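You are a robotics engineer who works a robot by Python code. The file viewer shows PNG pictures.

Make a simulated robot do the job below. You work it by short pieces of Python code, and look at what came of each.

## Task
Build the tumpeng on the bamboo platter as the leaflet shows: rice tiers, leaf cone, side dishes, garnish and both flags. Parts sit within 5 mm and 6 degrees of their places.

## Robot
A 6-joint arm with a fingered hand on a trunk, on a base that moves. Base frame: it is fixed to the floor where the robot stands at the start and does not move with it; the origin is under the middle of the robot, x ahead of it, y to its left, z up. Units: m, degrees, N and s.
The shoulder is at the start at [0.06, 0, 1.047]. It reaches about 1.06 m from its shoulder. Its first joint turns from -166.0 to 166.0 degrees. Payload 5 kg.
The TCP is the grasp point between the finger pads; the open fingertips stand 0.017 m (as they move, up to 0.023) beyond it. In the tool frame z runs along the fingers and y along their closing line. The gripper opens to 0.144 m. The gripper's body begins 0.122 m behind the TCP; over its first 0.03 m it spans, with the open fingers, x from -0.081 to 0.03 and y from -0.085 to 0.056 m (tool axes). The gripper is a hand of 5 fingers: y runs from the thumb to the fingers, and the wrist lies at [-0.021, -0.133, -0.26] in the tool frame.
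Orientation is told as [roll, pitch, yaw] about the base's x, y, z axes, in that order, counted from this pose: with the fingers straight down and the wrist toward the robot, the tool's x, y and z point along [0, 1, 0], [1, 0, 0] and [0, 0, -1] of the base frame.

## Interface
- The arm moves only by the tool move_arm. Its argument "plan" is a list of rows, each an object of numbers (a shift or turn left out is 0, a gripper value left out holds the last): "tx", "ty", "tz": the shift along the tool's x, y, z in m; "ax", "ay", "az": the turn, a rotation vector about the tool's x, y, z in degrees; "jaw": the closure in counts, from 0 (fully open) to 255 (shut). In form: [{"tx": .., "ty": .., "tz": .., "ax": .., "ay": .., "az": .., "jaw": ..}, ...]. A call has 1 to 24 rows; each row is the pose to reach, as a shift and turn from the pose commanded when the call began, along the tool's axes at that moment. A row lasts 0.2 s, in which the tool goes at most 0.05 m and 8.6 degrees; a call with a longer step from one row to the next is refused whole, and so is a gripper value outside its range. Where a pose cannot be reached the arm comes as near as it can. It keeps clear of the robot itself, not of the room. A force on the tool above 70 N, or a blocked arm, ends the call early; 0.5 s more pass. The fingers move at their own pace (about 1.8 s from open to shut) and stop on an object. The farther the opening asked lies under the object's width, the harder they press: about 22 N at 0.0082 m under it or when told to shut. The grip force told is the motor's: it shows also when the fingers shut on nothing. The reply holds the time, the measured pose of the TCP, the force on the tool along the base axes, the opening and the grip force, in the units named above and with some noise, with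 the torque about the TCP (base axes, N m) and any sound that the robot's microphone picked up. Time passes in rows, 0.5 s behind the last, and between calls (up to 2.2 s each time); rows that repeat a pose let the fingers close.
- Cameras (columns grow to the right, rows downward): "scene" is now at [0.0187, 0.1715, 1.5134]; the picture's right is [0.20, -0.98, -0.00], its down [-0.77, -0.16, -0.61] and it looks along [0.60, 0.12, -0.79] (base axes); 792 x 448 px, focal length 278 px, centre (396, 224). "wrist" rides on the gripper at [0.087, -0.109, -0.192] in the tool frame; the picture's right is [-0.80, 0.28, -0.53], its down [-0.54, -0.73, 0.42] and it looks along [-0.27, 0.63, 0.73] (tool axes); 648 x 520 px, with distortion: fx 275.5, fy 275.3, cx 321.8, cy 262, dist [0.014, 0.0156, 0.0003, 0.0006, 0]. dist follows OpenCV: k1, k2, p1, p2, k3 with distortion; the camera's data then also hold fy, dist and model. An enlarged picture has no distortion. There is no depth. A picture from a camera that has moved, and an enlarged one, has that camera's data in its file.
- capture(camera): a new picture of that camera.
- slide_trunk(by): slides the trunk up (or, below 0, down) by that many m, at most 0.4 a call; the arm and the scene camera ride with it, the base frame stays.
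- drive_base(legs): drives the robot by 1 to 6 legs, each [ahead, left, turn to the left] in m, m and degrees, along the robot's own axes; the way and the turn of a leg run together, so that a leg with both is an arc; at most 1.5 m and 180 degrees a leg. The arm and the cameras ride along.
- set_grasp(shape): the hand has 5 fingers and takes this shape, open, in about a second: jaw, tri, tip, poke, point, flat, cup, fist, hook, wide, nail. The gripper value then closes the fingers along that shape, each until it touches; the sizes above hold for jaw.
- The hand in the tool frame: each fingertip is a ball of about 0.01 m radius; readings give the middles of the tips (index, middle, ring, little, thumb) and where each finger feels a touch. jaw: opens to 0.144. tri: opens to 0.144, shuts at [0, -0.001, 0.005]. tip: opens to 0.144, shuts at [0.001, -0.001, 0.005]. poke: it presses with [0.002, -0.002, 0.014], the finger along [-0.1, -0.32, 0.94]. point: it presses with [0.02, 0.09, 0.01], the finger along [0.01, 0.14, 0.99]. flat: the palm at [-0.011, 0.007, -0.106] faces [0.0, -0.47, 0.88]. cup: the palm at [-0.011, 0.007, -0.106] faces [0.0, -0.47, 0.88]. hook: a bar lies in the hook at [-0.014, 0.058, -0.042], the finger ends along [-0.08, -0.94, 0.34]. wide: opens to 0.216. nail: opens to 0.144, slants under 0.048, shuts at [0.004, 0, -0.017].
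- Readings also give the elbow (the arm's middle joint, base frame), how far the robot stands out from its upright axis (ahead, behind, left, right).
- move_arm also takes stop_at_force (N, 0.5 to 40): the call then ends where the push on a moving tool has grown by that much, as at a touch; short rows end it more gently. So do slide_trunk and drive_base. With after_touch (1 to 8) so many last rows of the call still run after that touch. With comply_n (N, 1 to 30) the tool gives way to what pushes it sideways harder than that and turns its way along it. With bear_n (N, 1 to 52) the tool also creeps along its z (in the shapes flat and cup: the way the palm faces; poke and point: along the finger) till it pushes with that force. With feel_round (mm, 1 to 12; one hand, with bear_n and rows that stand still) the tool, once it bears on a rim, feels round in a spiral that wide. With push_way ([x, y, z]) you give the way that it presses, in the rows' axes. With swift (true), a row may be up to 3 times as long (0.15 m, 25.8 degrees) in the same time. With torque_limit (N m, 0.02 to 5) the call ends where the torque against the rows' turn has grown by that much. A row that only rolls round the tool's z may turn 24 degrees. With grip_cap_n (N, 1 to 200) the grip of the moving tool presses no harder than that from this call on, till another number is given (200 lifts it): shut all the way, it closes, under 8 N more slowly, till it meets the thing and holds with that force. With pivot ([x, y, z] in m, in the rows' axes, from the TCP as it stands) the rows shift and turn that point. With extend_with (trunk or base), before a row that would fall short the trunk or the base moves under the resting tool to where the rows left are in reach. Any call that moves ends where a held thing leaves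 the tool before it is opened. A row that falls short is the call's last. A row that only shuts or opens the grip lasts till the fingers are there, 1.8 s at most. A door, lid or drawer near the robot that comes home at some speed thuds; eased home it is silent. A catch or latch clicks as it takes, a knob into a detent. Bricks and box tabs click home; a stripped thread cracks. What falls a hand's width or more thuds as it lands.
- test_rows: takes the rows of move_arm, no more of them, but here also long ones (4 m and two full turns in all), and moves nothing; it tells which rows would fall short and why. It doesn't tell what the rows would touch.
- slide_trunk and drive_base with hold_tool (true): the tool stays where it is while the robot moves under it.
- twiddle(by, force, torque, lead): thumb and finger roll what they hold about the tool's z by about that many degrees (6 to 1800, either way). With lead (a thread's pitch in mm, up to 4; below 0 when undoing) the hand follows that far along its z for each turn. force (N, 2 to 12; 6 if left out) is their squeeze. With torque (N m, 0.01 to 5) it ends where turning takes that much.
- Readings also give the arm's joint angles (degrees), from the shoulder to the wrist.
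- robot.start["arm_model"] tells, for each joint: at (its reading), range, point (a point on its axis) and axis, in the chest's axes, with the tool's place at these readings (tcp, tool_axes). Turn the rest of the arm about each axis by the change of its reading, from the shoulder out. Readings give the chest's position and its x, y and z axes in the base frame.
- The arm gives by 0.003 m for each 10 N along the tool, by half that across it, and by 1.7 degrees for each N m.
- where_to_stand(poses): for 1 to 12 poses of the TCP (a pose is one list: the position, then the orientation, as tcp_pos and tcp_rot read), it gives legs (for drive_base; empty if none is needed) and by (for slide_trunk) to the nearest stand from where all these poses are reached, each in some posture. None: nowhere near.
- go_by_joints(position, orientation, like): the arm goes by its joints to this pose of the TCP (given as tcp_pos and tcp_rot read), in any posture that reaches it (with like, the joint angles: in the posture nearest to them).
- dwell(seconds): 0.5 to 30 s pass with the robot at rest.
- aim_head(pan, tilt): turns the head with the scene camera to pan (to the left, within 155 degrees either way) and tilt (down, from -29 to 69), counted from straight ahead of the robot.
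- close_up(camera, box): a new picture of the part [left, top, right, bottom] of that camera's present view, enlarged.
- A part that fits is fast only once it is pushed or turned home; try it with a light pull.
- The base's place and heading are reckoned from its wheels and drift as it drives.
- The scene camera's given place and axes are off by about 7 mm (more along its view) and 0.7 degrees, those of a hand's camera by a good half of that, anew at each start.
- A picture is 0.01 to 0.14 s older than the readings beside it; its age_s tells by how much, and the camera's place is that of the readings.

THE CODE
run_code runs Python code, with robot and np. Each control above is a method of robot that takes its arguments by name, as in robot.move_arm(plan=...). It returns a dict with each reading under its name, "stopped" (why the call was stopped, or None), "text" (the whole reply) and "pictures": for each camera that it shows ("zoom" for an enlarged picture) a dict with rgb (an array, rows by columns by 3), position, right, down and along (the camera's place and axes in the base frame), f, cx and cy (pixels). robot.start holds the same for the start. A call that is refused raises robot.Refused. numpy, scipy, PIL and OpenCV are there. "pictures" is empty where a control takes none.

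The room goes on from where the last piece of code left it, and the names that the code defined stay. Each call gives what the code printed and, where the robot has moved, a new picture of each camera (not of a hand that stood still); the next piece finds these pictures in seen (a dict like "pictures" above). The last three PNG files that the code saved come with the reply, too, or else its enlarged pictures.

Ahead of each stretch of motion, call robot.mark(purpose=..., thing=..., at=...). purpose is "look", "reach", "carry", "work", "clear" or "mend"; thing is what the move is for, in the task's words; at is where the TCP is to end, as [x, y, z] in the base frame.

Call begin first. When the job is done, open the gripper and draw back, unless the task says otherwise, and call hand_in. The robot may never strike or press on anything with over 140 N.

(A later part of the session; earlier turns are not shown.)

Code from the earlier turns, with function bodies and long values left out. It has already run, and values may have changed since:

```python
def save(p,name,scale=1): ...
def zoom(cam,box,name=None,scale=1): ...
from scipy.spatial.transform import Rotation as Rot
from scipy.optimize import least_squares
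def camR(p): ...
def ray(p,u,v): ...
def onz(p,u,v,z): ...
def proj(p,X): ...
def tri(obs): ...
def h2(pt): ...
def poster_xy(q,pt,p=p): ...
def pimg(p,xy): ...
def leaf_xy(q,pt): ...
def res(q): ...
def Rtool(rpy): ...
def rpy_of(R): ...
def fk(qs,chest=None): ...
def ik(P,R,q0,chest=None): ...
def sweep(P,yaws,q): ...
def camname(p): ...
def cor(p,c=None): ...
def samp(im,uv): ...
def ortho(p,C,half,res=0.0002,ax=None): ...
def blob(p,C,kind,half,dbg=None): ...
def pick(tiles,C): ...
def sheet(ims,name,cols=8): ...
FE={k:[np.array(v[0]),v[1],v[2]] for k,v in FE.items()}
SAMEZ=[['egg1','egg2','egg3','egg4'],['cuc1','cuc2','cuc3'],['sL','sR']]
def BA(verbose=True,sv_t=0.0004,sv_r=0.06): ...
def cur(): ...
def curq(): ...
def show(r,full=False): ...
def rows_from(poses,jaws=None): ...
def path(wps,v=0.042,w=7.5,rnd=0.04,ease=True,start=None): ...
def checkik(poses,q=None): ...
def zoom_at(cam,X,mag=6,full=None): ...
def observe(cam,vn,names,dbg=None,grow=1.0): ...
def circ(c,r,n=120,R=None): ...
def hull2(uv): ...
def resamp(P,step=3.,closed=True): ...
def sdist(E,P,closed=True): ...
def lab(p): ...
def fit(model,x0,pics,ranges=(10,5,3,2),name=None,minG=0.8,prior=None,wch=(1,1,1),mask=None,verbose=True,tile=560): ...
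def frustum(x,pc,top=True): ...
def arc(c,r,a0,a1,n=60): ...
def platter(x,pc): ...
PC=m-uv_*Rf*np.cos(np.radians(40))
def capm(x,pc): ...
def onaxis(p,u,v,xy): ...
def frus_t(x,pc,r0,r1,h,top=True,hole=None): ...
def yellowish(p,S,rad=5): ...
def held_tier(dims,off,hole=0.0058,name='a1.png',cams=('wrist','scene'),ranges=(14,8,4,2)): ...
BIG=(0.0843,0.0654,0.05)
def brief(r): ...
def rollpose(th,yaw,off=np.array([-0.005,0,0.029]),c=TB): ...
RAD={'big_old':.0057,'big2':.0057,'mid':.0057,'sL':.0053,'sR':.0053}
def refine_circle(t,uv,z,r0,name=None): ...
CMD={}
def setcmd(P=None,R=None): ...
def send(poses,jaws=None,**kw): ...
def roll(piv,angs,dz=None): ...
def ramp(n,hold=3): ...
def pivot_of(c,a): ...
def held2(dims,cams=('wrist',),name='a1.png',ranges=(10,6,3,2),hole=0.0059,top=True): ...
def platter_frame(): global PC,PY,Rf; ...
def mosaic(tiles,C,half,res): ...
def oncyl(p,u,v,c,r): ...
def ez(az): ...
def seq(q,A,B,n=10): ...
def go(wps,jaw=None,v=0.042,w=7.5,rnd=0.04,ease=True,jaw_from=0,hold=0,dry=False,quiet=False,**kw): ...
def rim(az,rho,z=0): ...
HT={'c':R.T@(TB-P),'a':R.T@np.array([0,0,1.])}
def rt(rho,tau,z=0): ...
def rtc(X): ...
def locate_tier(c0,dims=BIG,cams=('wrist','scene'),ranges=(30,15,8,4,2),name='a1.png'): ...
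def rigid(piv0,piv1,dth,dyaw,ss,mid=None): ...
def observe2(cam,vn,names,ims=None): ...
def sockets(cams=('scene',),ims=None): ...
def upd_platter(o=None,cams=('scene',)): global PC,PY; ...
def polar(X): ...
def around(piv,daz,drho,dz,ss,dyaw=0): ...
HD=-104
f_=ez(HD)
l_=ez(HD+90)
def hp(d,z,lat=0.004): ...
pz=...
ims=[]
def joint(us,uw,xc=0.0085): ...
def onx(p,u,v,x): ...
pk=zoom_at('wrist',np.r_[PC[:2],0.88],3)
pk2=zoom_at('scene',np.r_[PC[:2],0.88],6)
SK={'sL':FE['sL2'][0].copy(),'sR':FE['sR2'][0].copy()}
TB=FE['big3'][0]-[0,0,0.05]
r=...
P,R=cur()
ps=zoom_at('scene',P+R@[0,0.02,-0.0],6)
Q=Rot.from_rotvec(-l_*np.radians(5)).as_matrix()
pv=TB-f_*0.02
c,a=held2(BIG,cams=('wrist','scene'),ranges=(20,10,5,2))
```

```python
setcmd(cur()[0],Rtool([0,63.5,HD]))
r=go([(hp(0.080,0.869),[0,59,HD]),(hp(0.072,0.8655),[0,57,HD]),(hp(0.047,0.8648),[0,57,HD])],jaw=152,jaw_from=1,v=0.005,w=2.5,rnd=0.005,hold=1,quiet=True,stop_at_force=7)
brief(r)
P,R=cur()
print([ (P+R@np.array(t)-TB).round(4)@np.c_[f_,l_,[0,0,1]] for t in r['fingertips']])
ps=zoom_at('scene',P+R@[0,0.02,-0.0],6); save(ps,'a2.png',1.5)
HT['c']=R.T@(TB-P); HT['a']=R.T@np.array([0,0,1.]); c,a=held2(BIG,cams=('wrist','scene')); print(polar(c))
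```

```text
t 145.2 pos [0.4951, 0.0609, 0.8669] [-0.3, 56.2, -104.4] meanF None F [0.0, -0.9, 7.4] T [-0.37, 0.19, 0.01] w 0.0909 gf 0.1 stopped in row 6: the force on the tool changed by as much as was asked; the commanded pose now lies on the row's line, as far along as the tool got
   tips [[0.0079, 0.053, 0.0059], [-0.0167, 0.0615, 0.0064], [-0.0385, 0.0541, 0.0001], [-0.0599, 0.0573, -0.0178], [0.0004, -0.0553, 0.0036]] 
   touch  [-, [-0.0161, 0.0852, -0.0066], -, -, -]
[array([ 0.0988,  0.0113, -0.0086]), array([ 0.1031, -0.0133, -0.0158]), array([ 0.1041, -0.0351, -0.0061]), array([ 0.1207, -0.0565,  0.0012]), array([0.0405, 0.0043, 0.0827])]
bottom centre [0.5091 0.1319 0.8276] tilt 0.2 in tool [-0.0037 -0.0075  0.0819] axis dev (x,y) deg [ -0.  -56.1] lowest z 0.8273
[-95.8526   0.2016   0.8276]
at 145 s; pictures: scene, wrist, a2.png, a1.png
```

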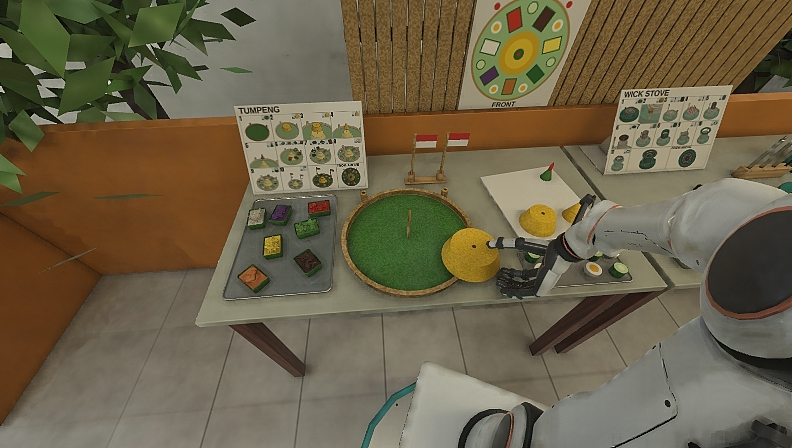

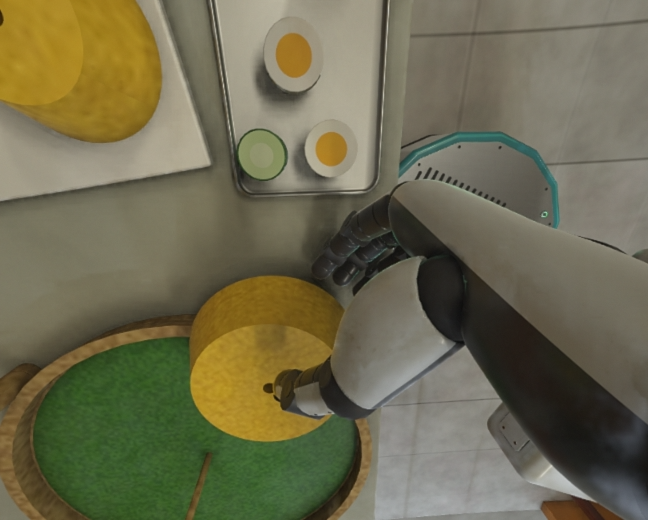

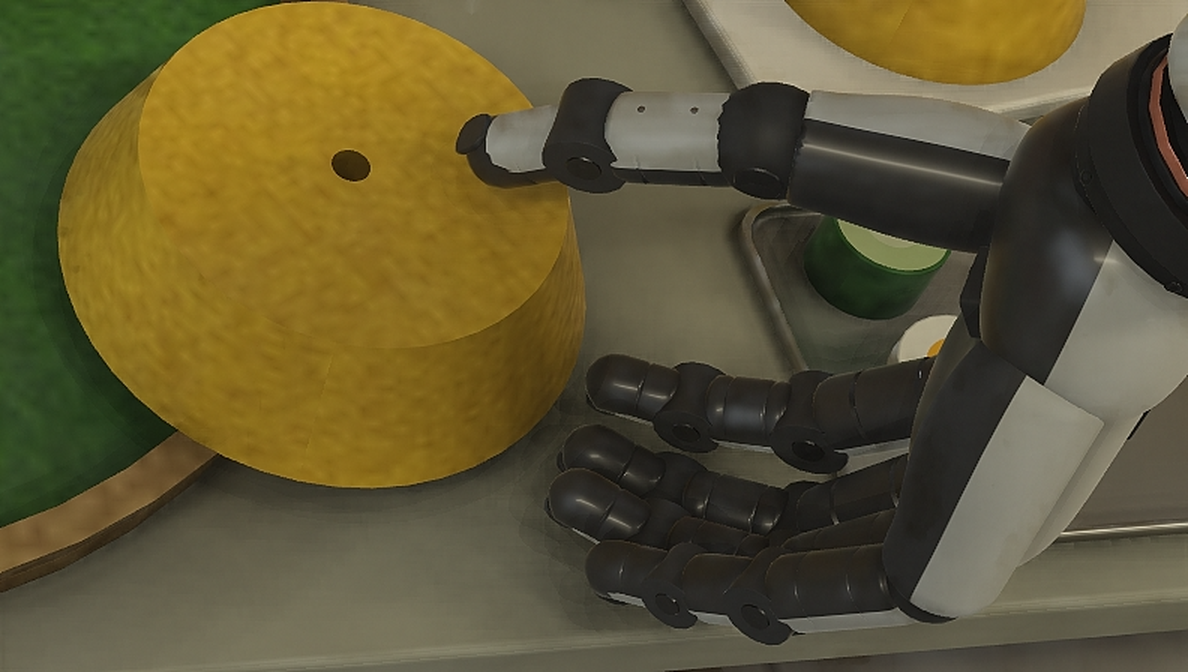

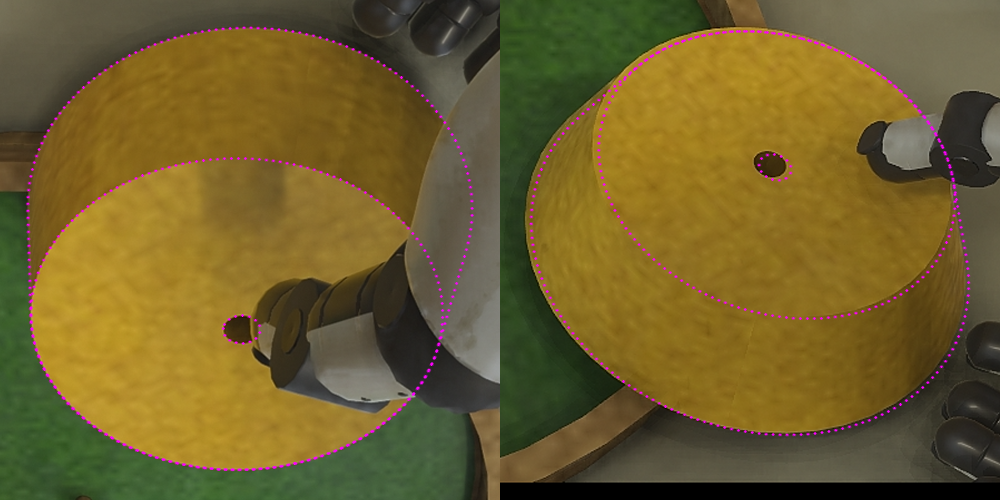

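```python
setcmd(cur()[0]-[0,0,0.0012],Rtool([0,56.5,HD]))
r=go([(hp(0.068,0.8665),[0,51,HD])],v=0.004,w=2,hold=2,quiet=True); brief(r)
P,R=cur()
print([ (P+R@np.array(t)-TB).round(4)@np.c_[f_,l_,[0,0,1]] for t in r['fingertips']])
```

```text
t 147.4 pos [0.4966, 0.067, 0.8654] [0.2, 51.7, -104.1] meanF  [-0.08, 0.19, 0.08] F [-0.7, -0.6, -0.4] T [0.02, -0.01, 0.0] w 0.0874 gf 0.1 None
   tips [[0.0079, 0.053, 0.0059], [-0.0157, 0.0539, 0.006], [-0.0385, 0.0541, 0.0001], [-0.0599, 0.0573, -0.0178], [0.0004, -0.0553, 0.0036]] 
   touch None
[array([ 0.0962,  0.0115, -0.008 ]), array([ 0.0965, -0.0121, -0.0088]), array([ 0.1011, -0.0349, -0.0053]), array([ 0.1171, -0.0563,  0.0032]), array([0.0308, 0.0042, 0.0784])]
at 147 s; pictures: scene, wrist
```

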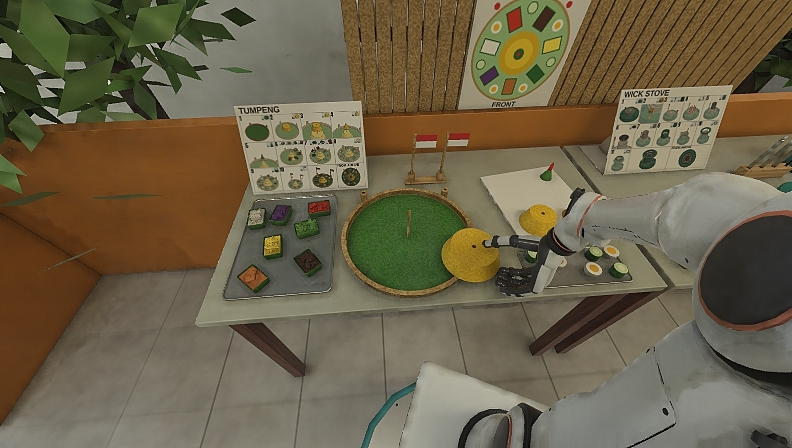

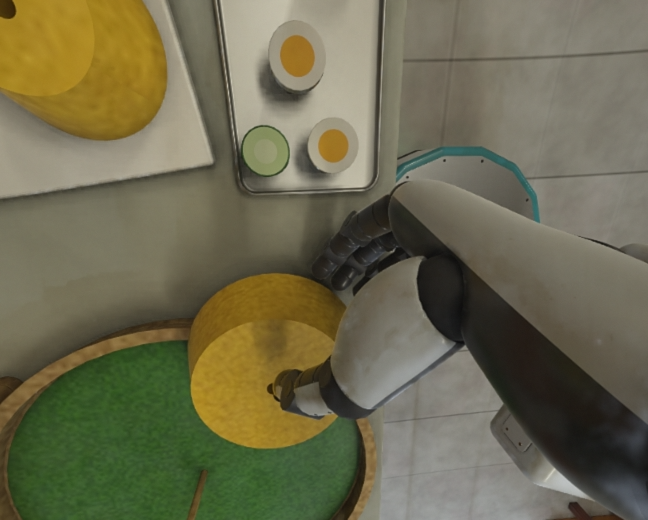

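```python
def tipp(d,z,k,yt=0.0535):
    s_,c_=np.sin(np.radians(k)),np.cos(np.radians(k))
    return (hp(d-(yt*s_-0.006*c_),z+yt*c_+0.006*s_),[0,90-k,HD])
r=go([tipp(0.092,0.8172,39),tipp(0.075,0.8172,39),tipp(0.074,0.823,33),tipp(0.071,0.829,22),tipp(0.066,0.8345,10)],v=0.005,w=2.5,rnd=0.003,hold=2,quiet=True,stop_at_force=8)
brief(r)
P,R=cur()
print([ (P+R@np.array(t)-TB).round(4)@np.c_[f_,l_,[0,0,1]] for t in r['fingertips']])
ps=zoom_at('scene',P+R@[0,0.02,-0.0],6); save(ps,'a2.png',1.5)
def guess(tau):
    P,R=cur(); Q=Rot.from_rotvec(-ez(-96+90)*np.radians(tau)).as_matrix(); pv=TB-f_*0.02
    HT['c']=R.T@(pv+Q@(TB-pv)-P); HT['a']=R.T@Q[:,2]
guess(0 if r['stopped'] else 9.5); c,a=held2(BIG,cams=('wrist','scene'),ranges=(20,10,5,2)); print(polar(c))
```

```text
t 151.5 pos [0.4979, 0.0729, 0.8865] [-0.9, 80.5, -105.1] meanF  [0.37, -0.48, -1.06] F [-0.3, -0.2, -1.0] T [-0.02, -0.07, 0.02] w 0.0889 gf 0.1 None
   tips [[0.0083, 0.0541, 0.0061], [-0.0157, 0.0539, 0.006], [-0.0385, 0.0541, 0.0001], [-0.0599, 0.0573, -0.0178], [0.0004, -0.0553, 0.0036]] 
   touch  [-, [-0.016, 0.0442, 0.0059], [-0.0392, 0.0437, 0.0003], -, -]
[array([0.0648, 0.0116, 0.004 ]), array([ 0.0648, -0.0124,  0.0043]), array([ 0.0705, -0.0352,  0.0051]), array([ 0.0886, -0.0566,  0.005 ]), array([0.0492, 0.0041, 0.1123])]
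bottom centre [0.5093 0.1351 0.8308] tilt 9.4 in tool [-0.0041  0.0445  0.0714] axis dev (x,y) deg [ -1.7 -88.3] lowest z 0.817
[-95.8905   0.1984   0.8308]
at 152 s; pictures: scene, wrist, a2.png, a1.png
```

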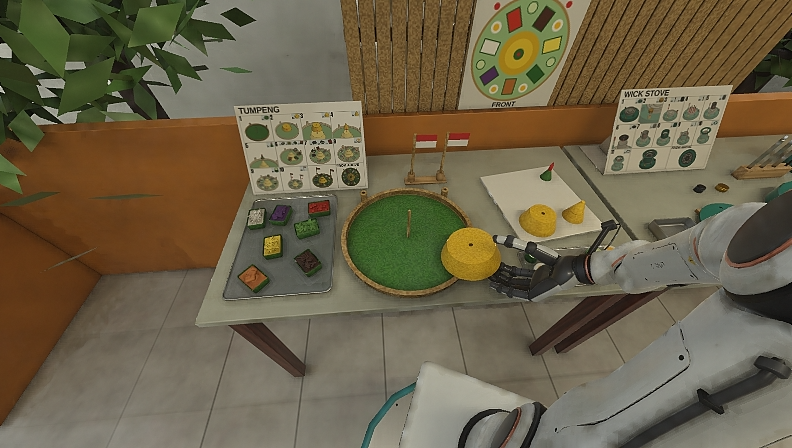

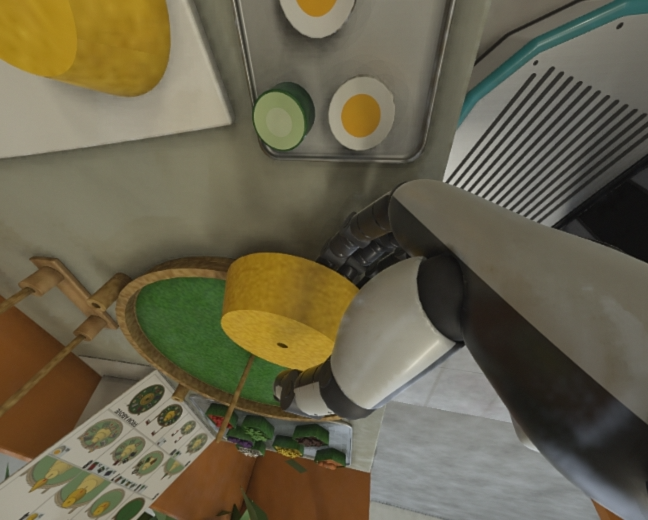

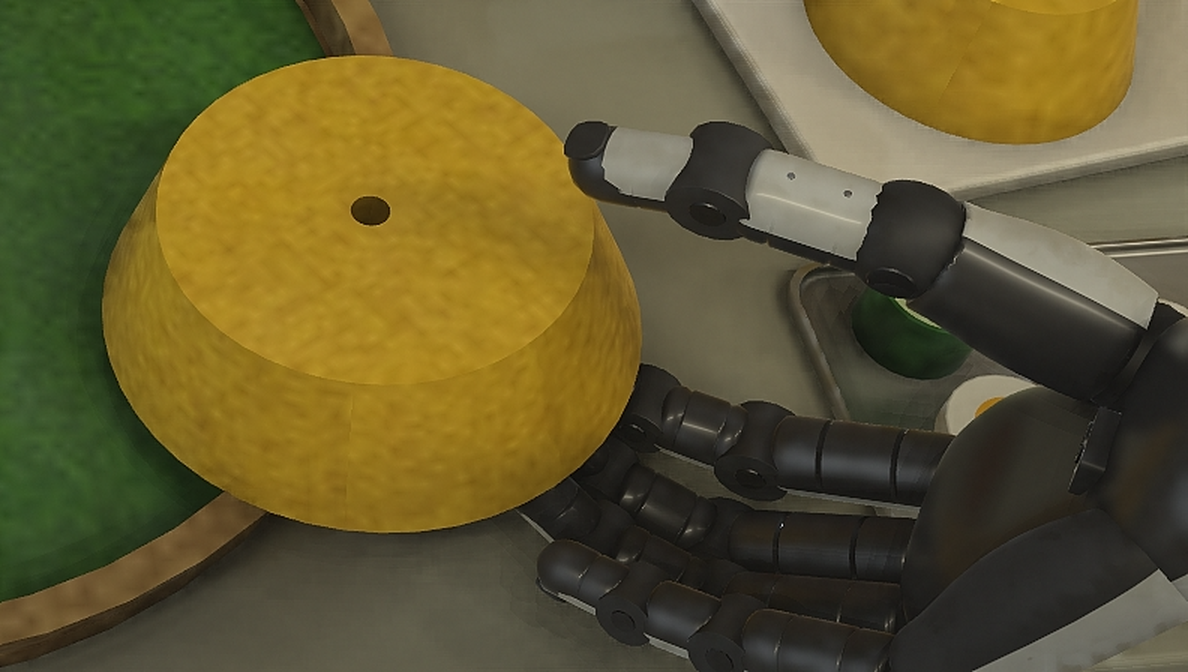

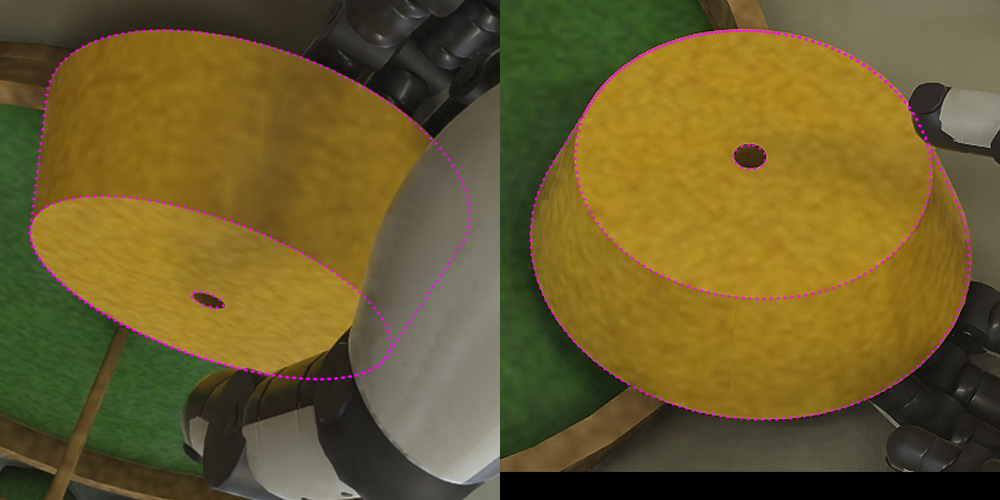

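```python
r=go([tipp(0.033,0.8335,13)],v=0.004,w=2.5,hold=2,quiet=True,stop_at_force=8)
brief(r)
P,R=cur()
print([ (P+R@np.array(t)-TB).round(4)@np.c_[f_,l_,[0,0,1]] for t in r['fingertips']])
guess(14); c,a=held2(BIG,cams=('wrist','scene'),ranges=(20,10,5,2)); print(polar(c))
ok=(not r['stopped']) and HT['c'][2]<0.05
if ok:
    P0=CMD['P'].copy()
    poses=[(P0+[0,0,-0.010*k]-f_*0.002*k,Rtool([0,77-3*k,HD])) for k in (0.0,0.3,0.65,1,1,1,1,1,1,1,1,1)]
    r=brief(send(poses,[255]*12))
    P,R=cur(); Q=np.eye(3); HT['c']=R.T@(c-P); HT['a']=R.T@a
    c,a=held2(BIG,cams=('wrist','scene'),ranges=(25,12,5,2)); print(polar(c))
```

```text
t 154.6 pos [0.5062, 0.1067, 0.8858] [-0.3, 77.5, -104.1] meanF  [-0.46, -0.65, -2.36] F [-1.0, -1.3, -1.9] T [0.02, -0.01, 0.04] w 0.0893 gf 0.1 None
   tips [[0.0083, 0.0541, 0.0061], [-0.0153, 0.0538, 0.0062], [-0.0388, 0.055, 0.0002], [-0.0599, 0.0573, -0.0178], [0.0004, -0.0553, 0.0036]] 
   touch  [[0.0084, 0.045, 0.006], [-0.0162, 0.0464, 0.0059], [-0.0389, 0.0457, 0.0005], -, -]
[array([0.0327, 0.0117, 0.0035]), array([ 0.0327, -0.012 ,  0.0038]), array([ 0.0389, -0.0354,  0.004 ]), array([ 0.0571, -0.0565,  0.0057]), array([0.0115, 0.0038, 0.1109])]
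bottom centre [0.5106 0.1474 0.83  ] tilt 13.2 in tool [-0.0054  0.0458  0.0517] axis dev (x,y) deg [ -2.3 -87.6] lowest z 0.8107
[-95.8747   0.186    0.83  ]
at 155 s; pictures: scene, wrist, a1.png
```

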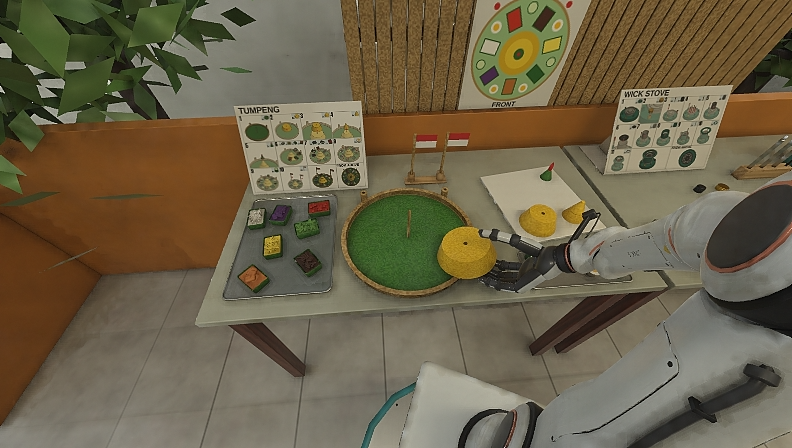

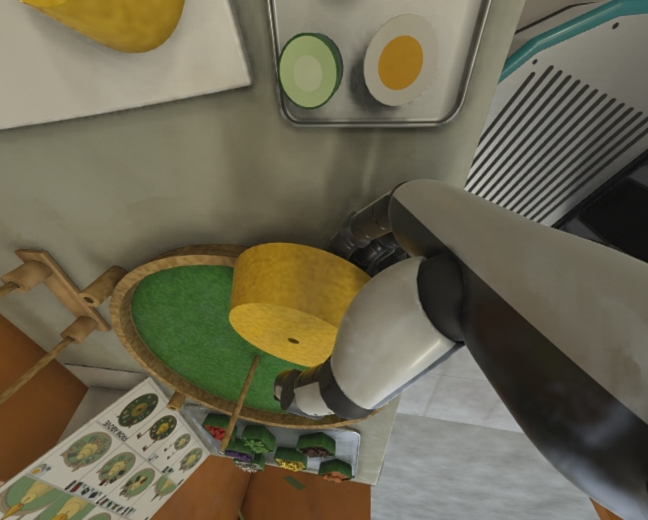

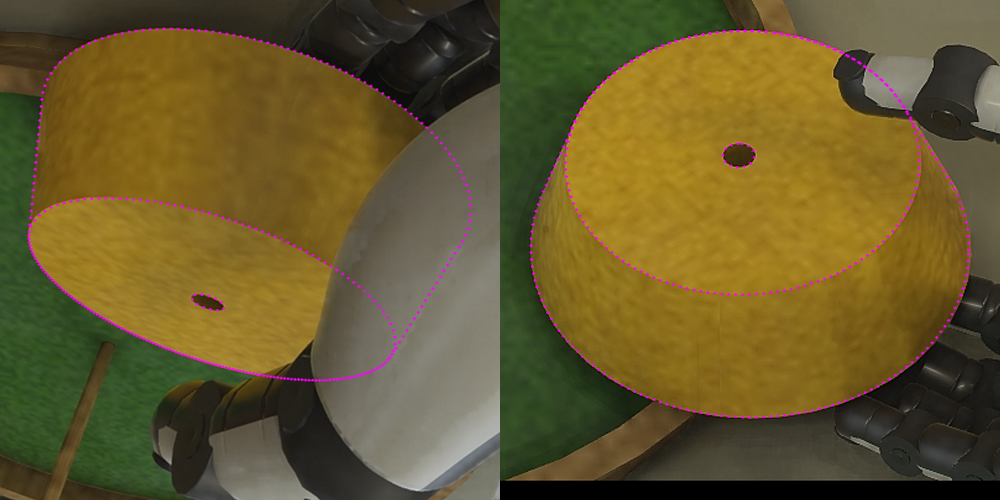

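```python
P,R=cur(); print([polar(P+R@np.array(t)) for t in r['fingertips'][:3]])
r=go([tipp(0.0325,0.8305,15),tipp(0.0235,0.8282,17)],v=0.003,w=1.5,rnd=0.002,hold=1,quiet=True,stop_at_force=6)
brief(r)
P,R=cur(); HT['c']=R.T@(c-P); HT['a']=R.T@a
c,a=held2(BIG,cams=('wrist','scene'),ranges=(20,10,5,2)); print(polar(c))
P0=CMD['P'].copy()
poses=[(P0+f_*0.001*k,Rtool([0,73-2*k,HD])) for k in (0.3,0.65,1,1,1,1,1,1,1,1,1,1)]
r=brief(send(poses,[255]*12))
P,R=cur(); tt=np.array(r['fingertips']); yb=tt[:2,1].mean()-0.009
HT['c']=np.array([HT['c'][0],yb,HT['c'][2]]); HT['a']=np.array([0,-1.,0])
c,a=held2(BIG,cams=('wrist','scene'),ranges=(25,12,5,2)); print(polar(c))
```

```text
[array([-94.1236,   0.2339,   0.8317]), array([-99.8988,   0.2309,   0.832 ]), array([-105.6867,    0.2366,    0.8321])]
t 156.7 pos [0.5104, 0.1211, 0.8812] [-0.4, 73.8, -104.3] meanF None F [-0.8, 0.6, -1.5] T [-0.02, -0.01, 0.0] w 0.0872 gf 0.1 None
   tips [[0.0086, 0.0529, 0.0062], [-0.0153, 0.0538, 0.0062], [-0.0388, 0.055, 0.0002], [-0.0599, 0.0573, -0.0178], [0.0004, -0.0553, 0.0036]] 
   touch  [-, [-0.0155, 0.0454, 0.0062], [-0.0394, 0.046, -0.0001], -, -]
bottom centre [0.5126 0.1558 0.8257] tilt 11.7 in tool [-0.0061  0.0438  0.0483] axis dev (x,y) deg [ -2.  -84.9] lowest z 0.8086
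[-95.4968   0.1775   0.8257]
t 159.3 pos [0.5108, 0.1194, 0.8792] [0.2, 71.5, -103.7] meanF  [0.14, -0.11, -0.15] F [0.1, 0.1, -0.7] T [0.01, 0.01, -0.01] w 0.0723 gf 0.1 None
   tips [[0.0086, 0.0529, 0.0062], [-0.0165, 0.0543, 0.0063], [-0.0388, 0.055, 0.0002], [-0.0594, 0.0563, -0.0185], [-0.0001, -0.0361, 0.0038]] 
   touch None
bottom centre [0.512  0.1552 0.8255] tilt 11.9 in tool [-0.0075  0.0398  0.0503] axis dev (x,y) deg [ -1.3 -83.2] lowest z 0.8082
[-95.6895   0.1781   0.8255]
at 161 s; pictures: scene, wrist, a1.png
```

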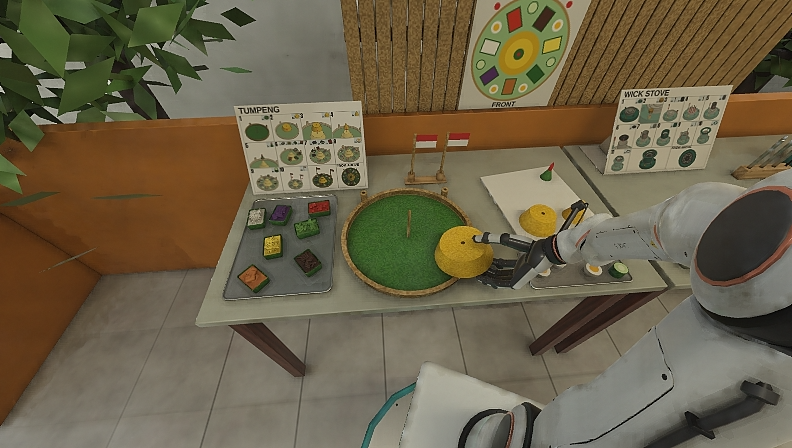

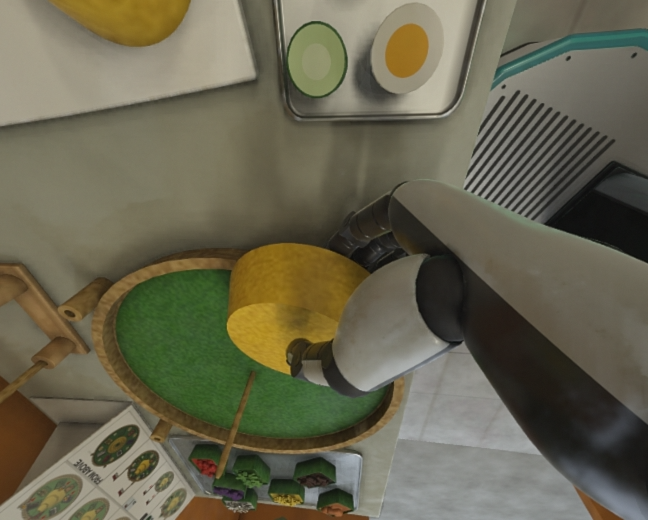

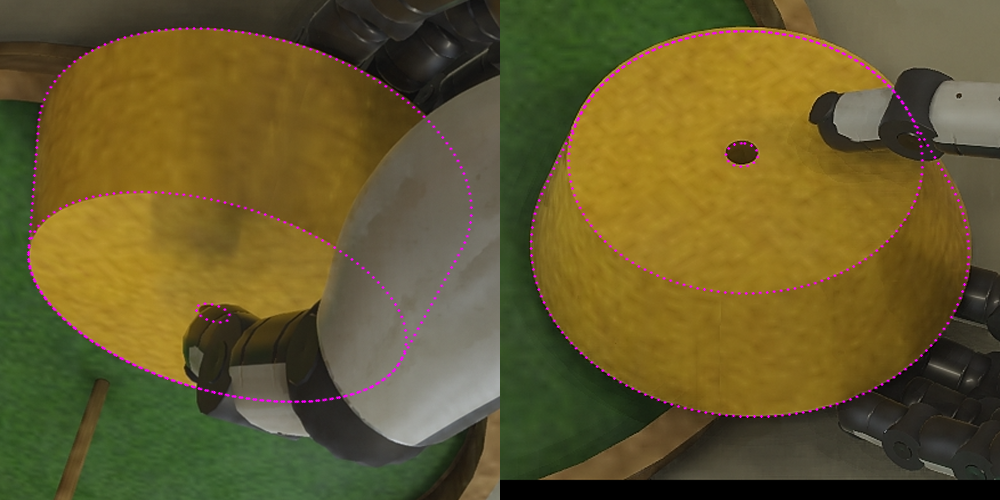

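```python
r=brief(robot.dwell(seconds=1.0))
```

```text
t 164.0 pos [0.5106, 0.1189, 0.8794] [0.4, 71.4, -103.6] meanF  [-0.17, -0.9, -0.42] F [-0.1, -0.8, 0.3] T [-0.05, -0.05, 0.03] w 0.0564 gf 21.8 None
   tips [[0.0084, 0.0475, 0.0059], [-0.0156, 0.0496, 0.0062], [-0.0386, 0.0504, 0.0006], [-0.0594, 0.0541, -0.0168], [0.0013, -0.0174, 0.0024]] 
   touch  [[0.0088, 0.0419, 0.0047], [-0.0168, 0.0406, 0.0057], [-0.0389, 0.0424, 0.0], -, [0.0011, -0.0094, 0.0029]]
at 164 s; pictures: scene, wrist
```

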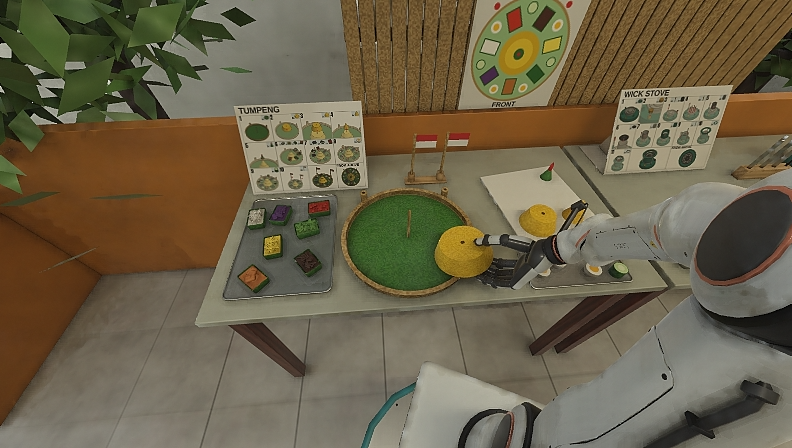

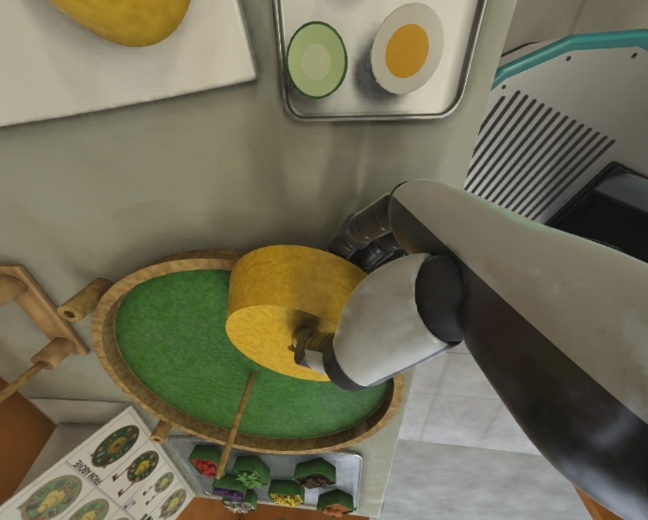

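```python
robot.mark(purpose='carry',thing='big rice tier',at=np.r_[PC[:2]+f_[:2]*0.05,0.90].round(3).tolist())
HT['c']=np.array([-0.0075,0.037,0.050]); HT['a']=np.array([0,-0.997,-0.07])
c,a=held2(BIG,cams=('wrist','scene'),ranges=(12,6,3,2))
P0=CMD['P'].copy(); s=ramp(16,4)
r=brief(send([(P0+[0,0,0.018*k]+f_*0.004*k,Rtool([0,71+9*k,HD])) for k in s]))
c,a=held2(BIG,cams=('wrist','scene'),ranges=(25,12,5,2)); print(polar(c))
```

```text
bottom centre [0.5115 0.1554 0.8291] tilt 12.7 in tool [-0.008   0.0362  0.0498] axis dev (x,y) deg [ -1.  -83.9] lowest z 0.8107
t 168.0 pos [0.5087, 0.1148, 0.8975] [-0.4, 80.2, -104.1] meanF  [0.15, 0.25, -8.15] F [0.0, -0.8, -8.1] T [-0.39, 0.01, -0.01] w 0.055 gf 22.4 None
   tips [[0.0076, 0.0483, 0.004], [-0.0156, 0.0496, 0.0062], [-0.0388, 0.049, 0.0003], [-0.0594, 0.0541, -0.0168], [0.0013, -0.0174, 0.0024]] 
   touch  [[0.0076, 0.0412, 0.0054], [-0.0167, 0.0414, 0.0057], [-0.0395, 0.0407, 0.0012], -, [0.0007, -0.0105, 0.002]]
bottom centre [0.5131 0.1574 0.8449] tilt 14.0 in tool [-0.0057  0.0447  0.0507] axis dev (x,y) deg [ -0.8 -85.8] lowest z 0.8245
[-95.3923   0.1758   0.8449]
at 168 s; pictures: scene, wrist, a1.png
```

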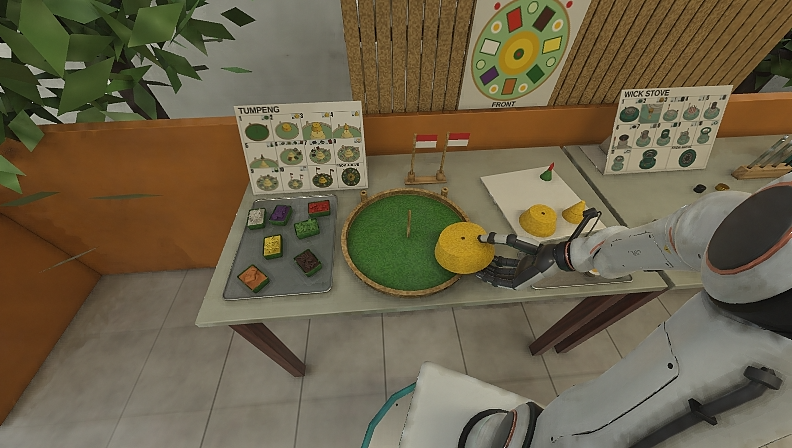

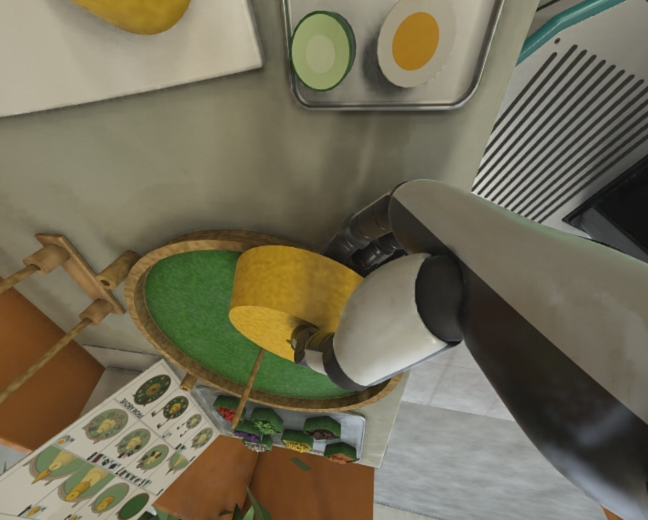

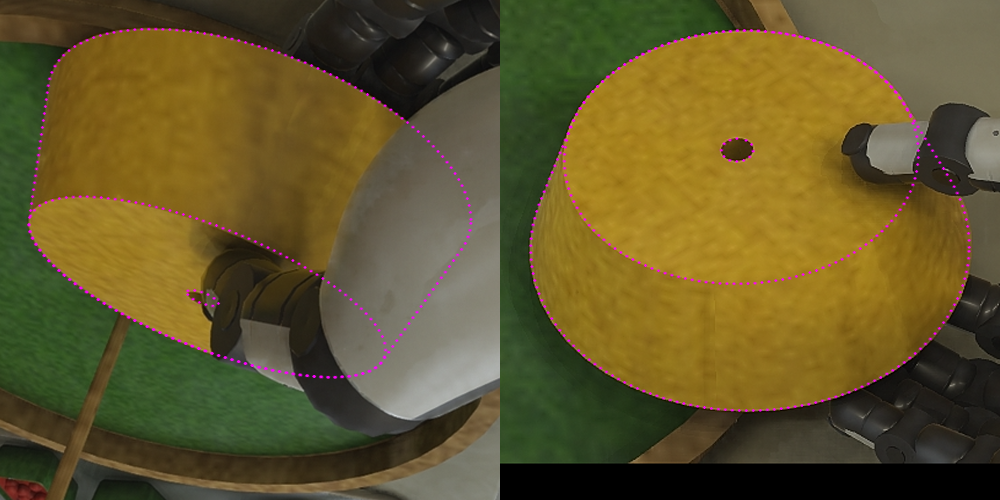

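```python
def hand_for(cw,yaw=None,aw=np.array([0,0,1.])):
    """hand pose that puts the held part's base centre at cw with its axis along aw (least turn from now, then yaw)"""
    P,R=cur(); Q=Rot.align_vectors([aw],[R@HT['a']])[0].as_matrix(); R2=Q@R
    if yaw: R2=Rot.from_rotvec(np.array(aw)*np.radians(yaw)).as_matrix()@R2
    return np.array(cw)-R2@HT['c'],R2
def path_R(wps,v=0.02,w=3,rnd=0.03):
    """like path, but with rotation matrices (no gimbal trouble at pitch 90)"""
    P0,Rc=CMD['P'],CMD['R']
    X=[np.r_[P0,0,0,0]]+[np.r_[P,Rot.from_matrix(R@Rc.T).as_rotvec(degrees=True)] for P,R in wps]; X=np.array(X); D=[X[0]]
    for i in range(1,len(X)-1):
        a_,b_,c_=X[i-1],X[i],X[i+1]; fa=min(0.5,rnd/max(np.linalg.norm((b_-a_)[:3]),1e-6)); fc=min(0.5,rnd/max(np.linalg.norm((c_-b_)[:3]),1e-6)); A=b_+(a_-b_)*fa; C=b_+(c_-b_)*fc
        for s in np.linspace(0,1,12): D.append((1-s)**2*A+2*s*(1-s)*b_+s*s*C)
    D.append(X[-1]); D=np.array(D); d=np.diff(D,axis=0)
    cc=np.r_[0,np.cumsum(np.maximum(np.linalg.norm(d[:,:3],axis=1)/v,np.linalg.norm(d[:,3:],axis=1)/w)+1e-9)]; T=cc[-1]
    n=max(2,int(np.ceil(T+1.6))); sp=np.ones(n); sp[0]=0.5; sp[-1]=0.3
    if n>2: sp[-2]=0.65
    s=np.cumsum(sp)/sp.sum()*T; Y=np.stack([np.interp(s,cc,D[:,k]) for k in range(6)],1)
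    return [(y[:3],Rot.from_rotvec(y[3:],degrees=True).as_matrix()@Rc) for y in Y]
def goR(wps,v=0.02,w=3,rnd=0.03,hold=0,jaw=None,jaw_from=0,**kw):
    poses=path_R(wps,v,w,rnd); poses+=[poses[-1]]*hold; ck=checkik(poses)
    if ck[0]>1: raise Exception('ik %s'%(ck,))
    k=0
    while k<len(poses):
        n=len(poses)-k; n=n if n<=24 else int(np.ceil(n/np.ceil(n/24)))
        r=send(poses[k:k+n],[jaw if k+i>=jaw_from else None for i in range(n)],**kw); k+=n
        if r['stopped']: break
    return r
SKB=np.array([0.5297,0.3324,0.81])
r=brief(goR([hand_for(rim(-95,0.15,0.958)),hand_for(SKB+[0,0,0.146])],v=0.016,w=2.5,hold=1))
HT['c']=HT['c']; c,a=held2(BIG,cams=('wrist','scene'),ranges=(20,10,5,2),name='a1.png'); print(c-SKB,a)
```

```text
t 172.4 pos [0.5245, 0.2787, 0.997] [-171.0, 85.5, 85.3] meanF None F [-1.1, 0.3, -7.7] T [-0.45, 0.08, 0.0] w 0.055 gf 22.0 None
   tips [[0.0082, 0.0482, 0.0049], [-0.0156, 0.0496, 0.0062], [-0.0395, 0.0499, -0.0001], [-0.0594, 0.0541, -0.0168], [0.0013, -0.0174, 0.0024]] 
   touch  [[0.0077, 0.0408, 0.0066], [-0.0153, 0.0417, 0.0067], [-0.0387, 0.0421, 0.0002], -, [0.0014, -0.0095, 0.0012]]
bottom centre [0.5316 0.3325 0.9547] tilt 1.1 in tool [-0.0054  0.0464  0.0505] axis dev (x,y) deg [ -1.7 -84.8] lowest z 0.9531
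[0.0019 0.0001 0.1447] [-0.0141  0.0127  0.9998]
at 172 s; pictures: scene, wrist, a1.png
```

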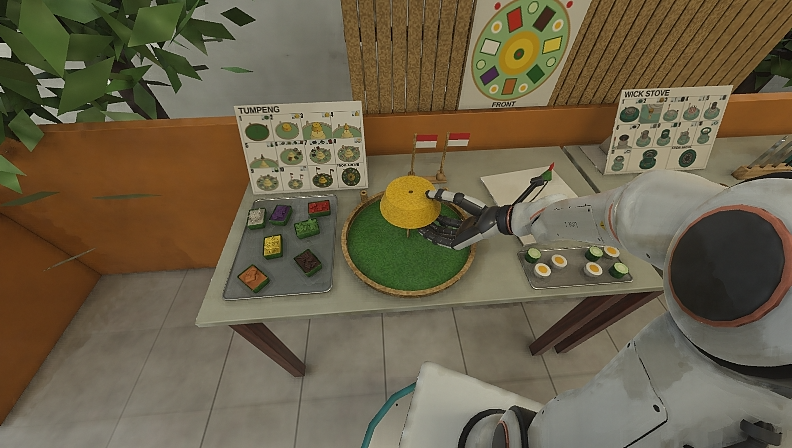

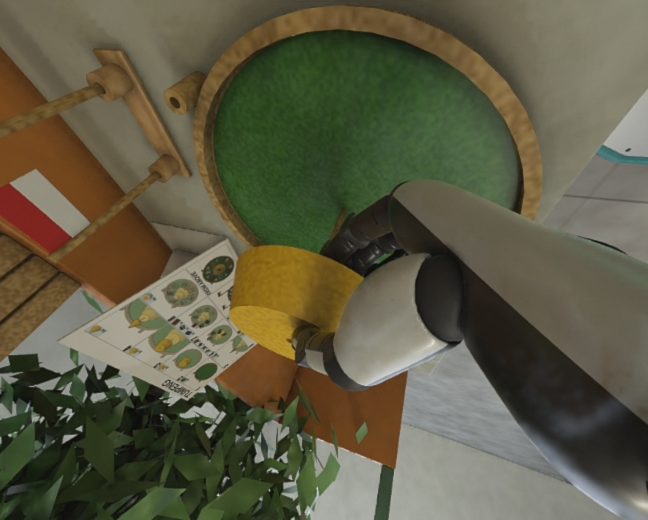

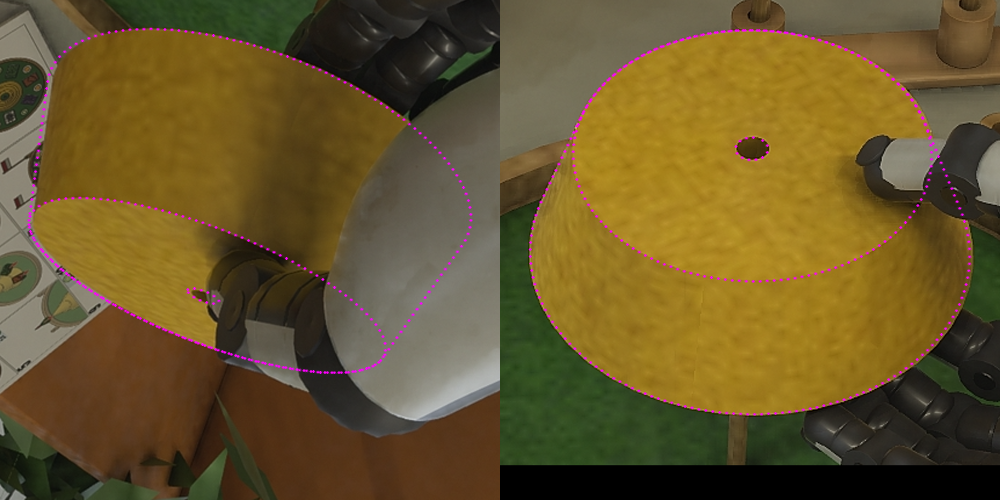

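```python
pw=zoom_at('wrist',SKB+[0,0,0.02],6); ps=zoom_at('scene',SKB+[0,0,0.02],6)
def rod(x,pc,z0=0.812,z1=0.85,r=0.004):
    c0=np.array([x[0],x[1],z0]);c1=np.array([x[0],x[1],z1]); d=c0-pc['position']; n=np.cross(d,[0,0,1.]); n/=np.linalg.norm(n)
    return [(proj(pc,np.array([c0+n*x[2]*s_,c1+n*x[2]*s_])),False) for s_ in (-1,1)]
x=fit(rod,[SKB[0],SKB[1],0.004],[pw,ps],ranges=(8,4,2),name='a2.png',tile=400)
SKB=np.r_[x[:2],0.81] if np.linalg.norm(x[:2]-SKB[:2])<0.003 else SKB
P,R=cur(); off=CMD['P']-P; Roff=CMD['R']@R.T; print('cmd-meas',off,Rot.from_matrix(Roff).as_rotvec(degrees=True))
def cmd_for(cw,**k):
    P_,R_=hand_for(cw,**k); return P_+off,Roff@R_
A=cmd_for(SKB+[0,0,0.133]); B=cmd_for(SKB+[0,0,0.10])
r=brief(goR([A,B],v=0.005,w=1,rnd=0.003,hold=2,stop_at_force=4))
c,a=held2(BIG,cams=('wrist','scene')); print(c-SKB,a)
```

```text
[0.5296 0.3325 0.0039] n 104 inl 0.95
cmd-meas [-0.0013 -0.0001 -0.0002] [-0.246   0.204   0.0823]
t 175.2 pos [0.522, 0.2776, 0.9527] [-159.4, 84.7, 96.9] meanF  [0.0, 0.35, -8.06] F [-0.9, 0.3, -9.2] T [-0.45, 0.03, -0.06] w 0.055 gf 22.0 None
   tips [[0.0082, 0.0482, 0.0049], [-0.0156, 0.0496, 0.0062], [-0.0377, 0.0495, 0.0008], [-0.0594, 0.0541, -0.0168], [0.0013, -0.0174, 0.0024]] 
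   touch  [[0.0092, 0.0415, 0.0059], [-0.0163, 0.0424, 0.0056], [-0.0383, 0.0412, 0.0025], -, [0.0008, -0.0094, 0.0008]]
bottom centre [0.5296 0.3318 0.9101] tilt 1.2 in tool [-0.004   0.0473  0.0505] axis dev (x,y) deg [ -0.7 -84.9] lowest z 0.9083
[ 0.     -0.0008  0.1001] [ 0.0207 -0.0032  0.9998]
at 175 s; pictures: scene, wrist, a2.png, a1.png
```

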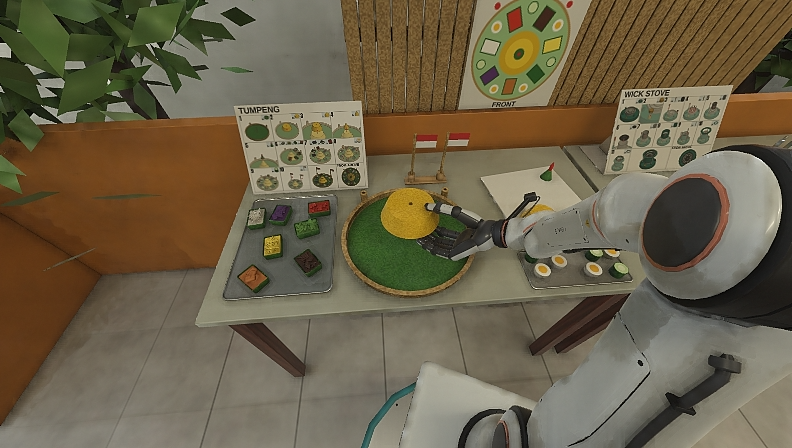

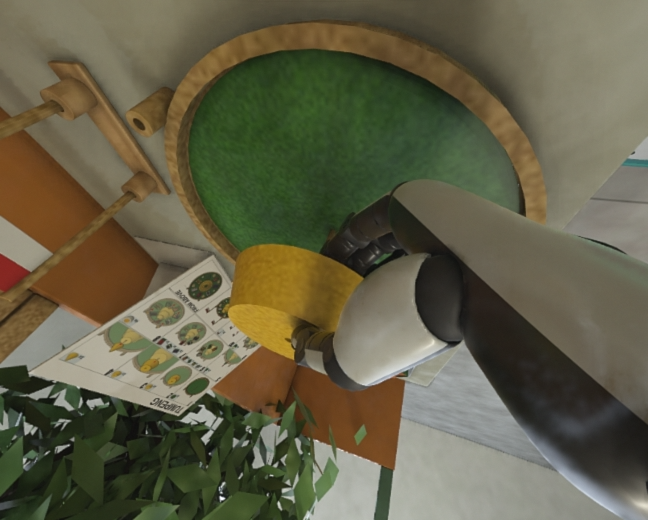

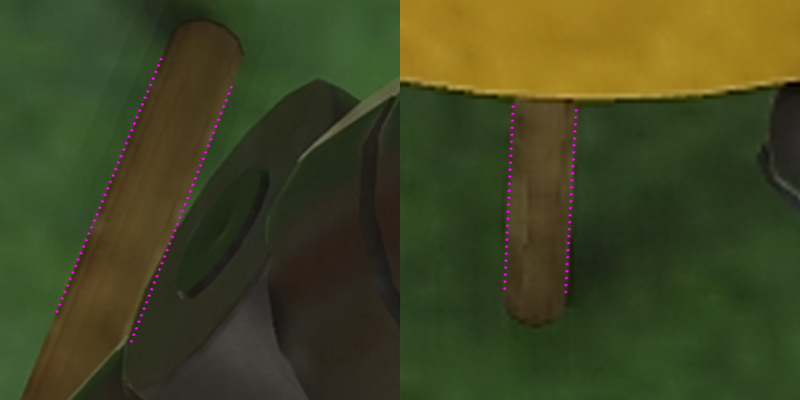

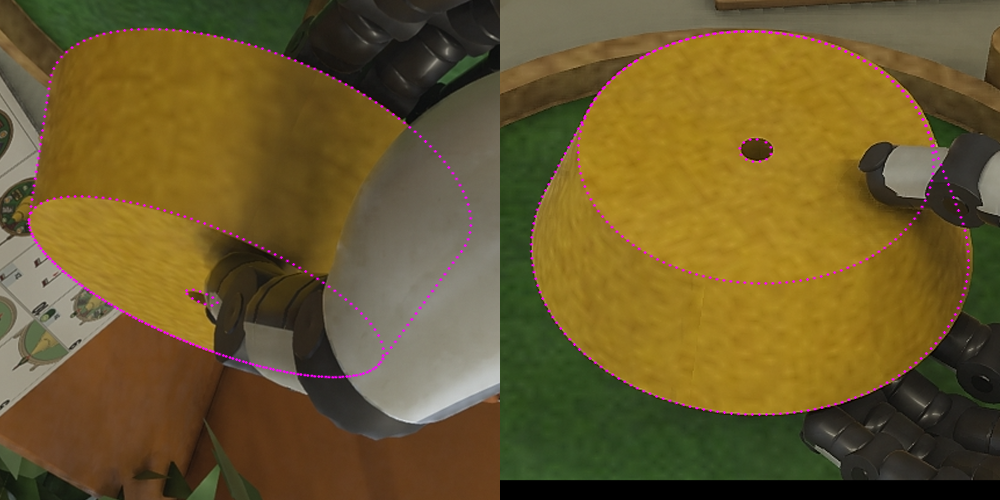

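```python
P,R=cur(); off=CMD['P']-P; Roff=CMD['R']@R.T
B=cmd_for(SKB+[0,0,0.057])
r=brief(goR([B],v=0.006,w=1,hold=2,stop_at_force=5))
c,a=held2(BIG,cams=('wrist','scene')); print(c-SKB,a)
P,R=cur(); print(R.round(3))
```

```text
t 177.7 pos [0.521, 0.2792, 0.9089] [-171.4, 84.9, 84.9] meanF  [0.55, 0.27, -8.1] F [0.2, 0.4, -8.6] T [-0.45, 0.07, 0.0] w 0.055 gf 22.2 None
   tips [[0.0082, 0.0482, 0.0049], [-0.0156, 0.0496, 0.0062], [-0.0377, 0.0495, 0.0008], [-0.0594, 0.0541, -0.0168], [0.0013, -0.0174, 0.0024]] 
   touch  [[0.0087, 0.0416, 0.0065], [-0.0156, 0.0419, 0.0057], [-0.0381, 0.0414, 0.0021], -, [0.0016, -0.0087, 0.001]]
bottom centre [0.528  0.3329 0.8675] tilt 0.7 in tool [-0.0053  0.046   0.05  ] axis dev (x,y) deg [ -0.2 -84.6] lowest z 0.8665
[-0.0016  0.0004  0.0575] [0.0116 0.0044 0.9999]
[[ 0.972  0.008  0.236]
 [-0.236  0.089  0.968]
 [-0.013 -0.996  0.088]]
at 178 s; pictures: scene, wrist, a1.png
```

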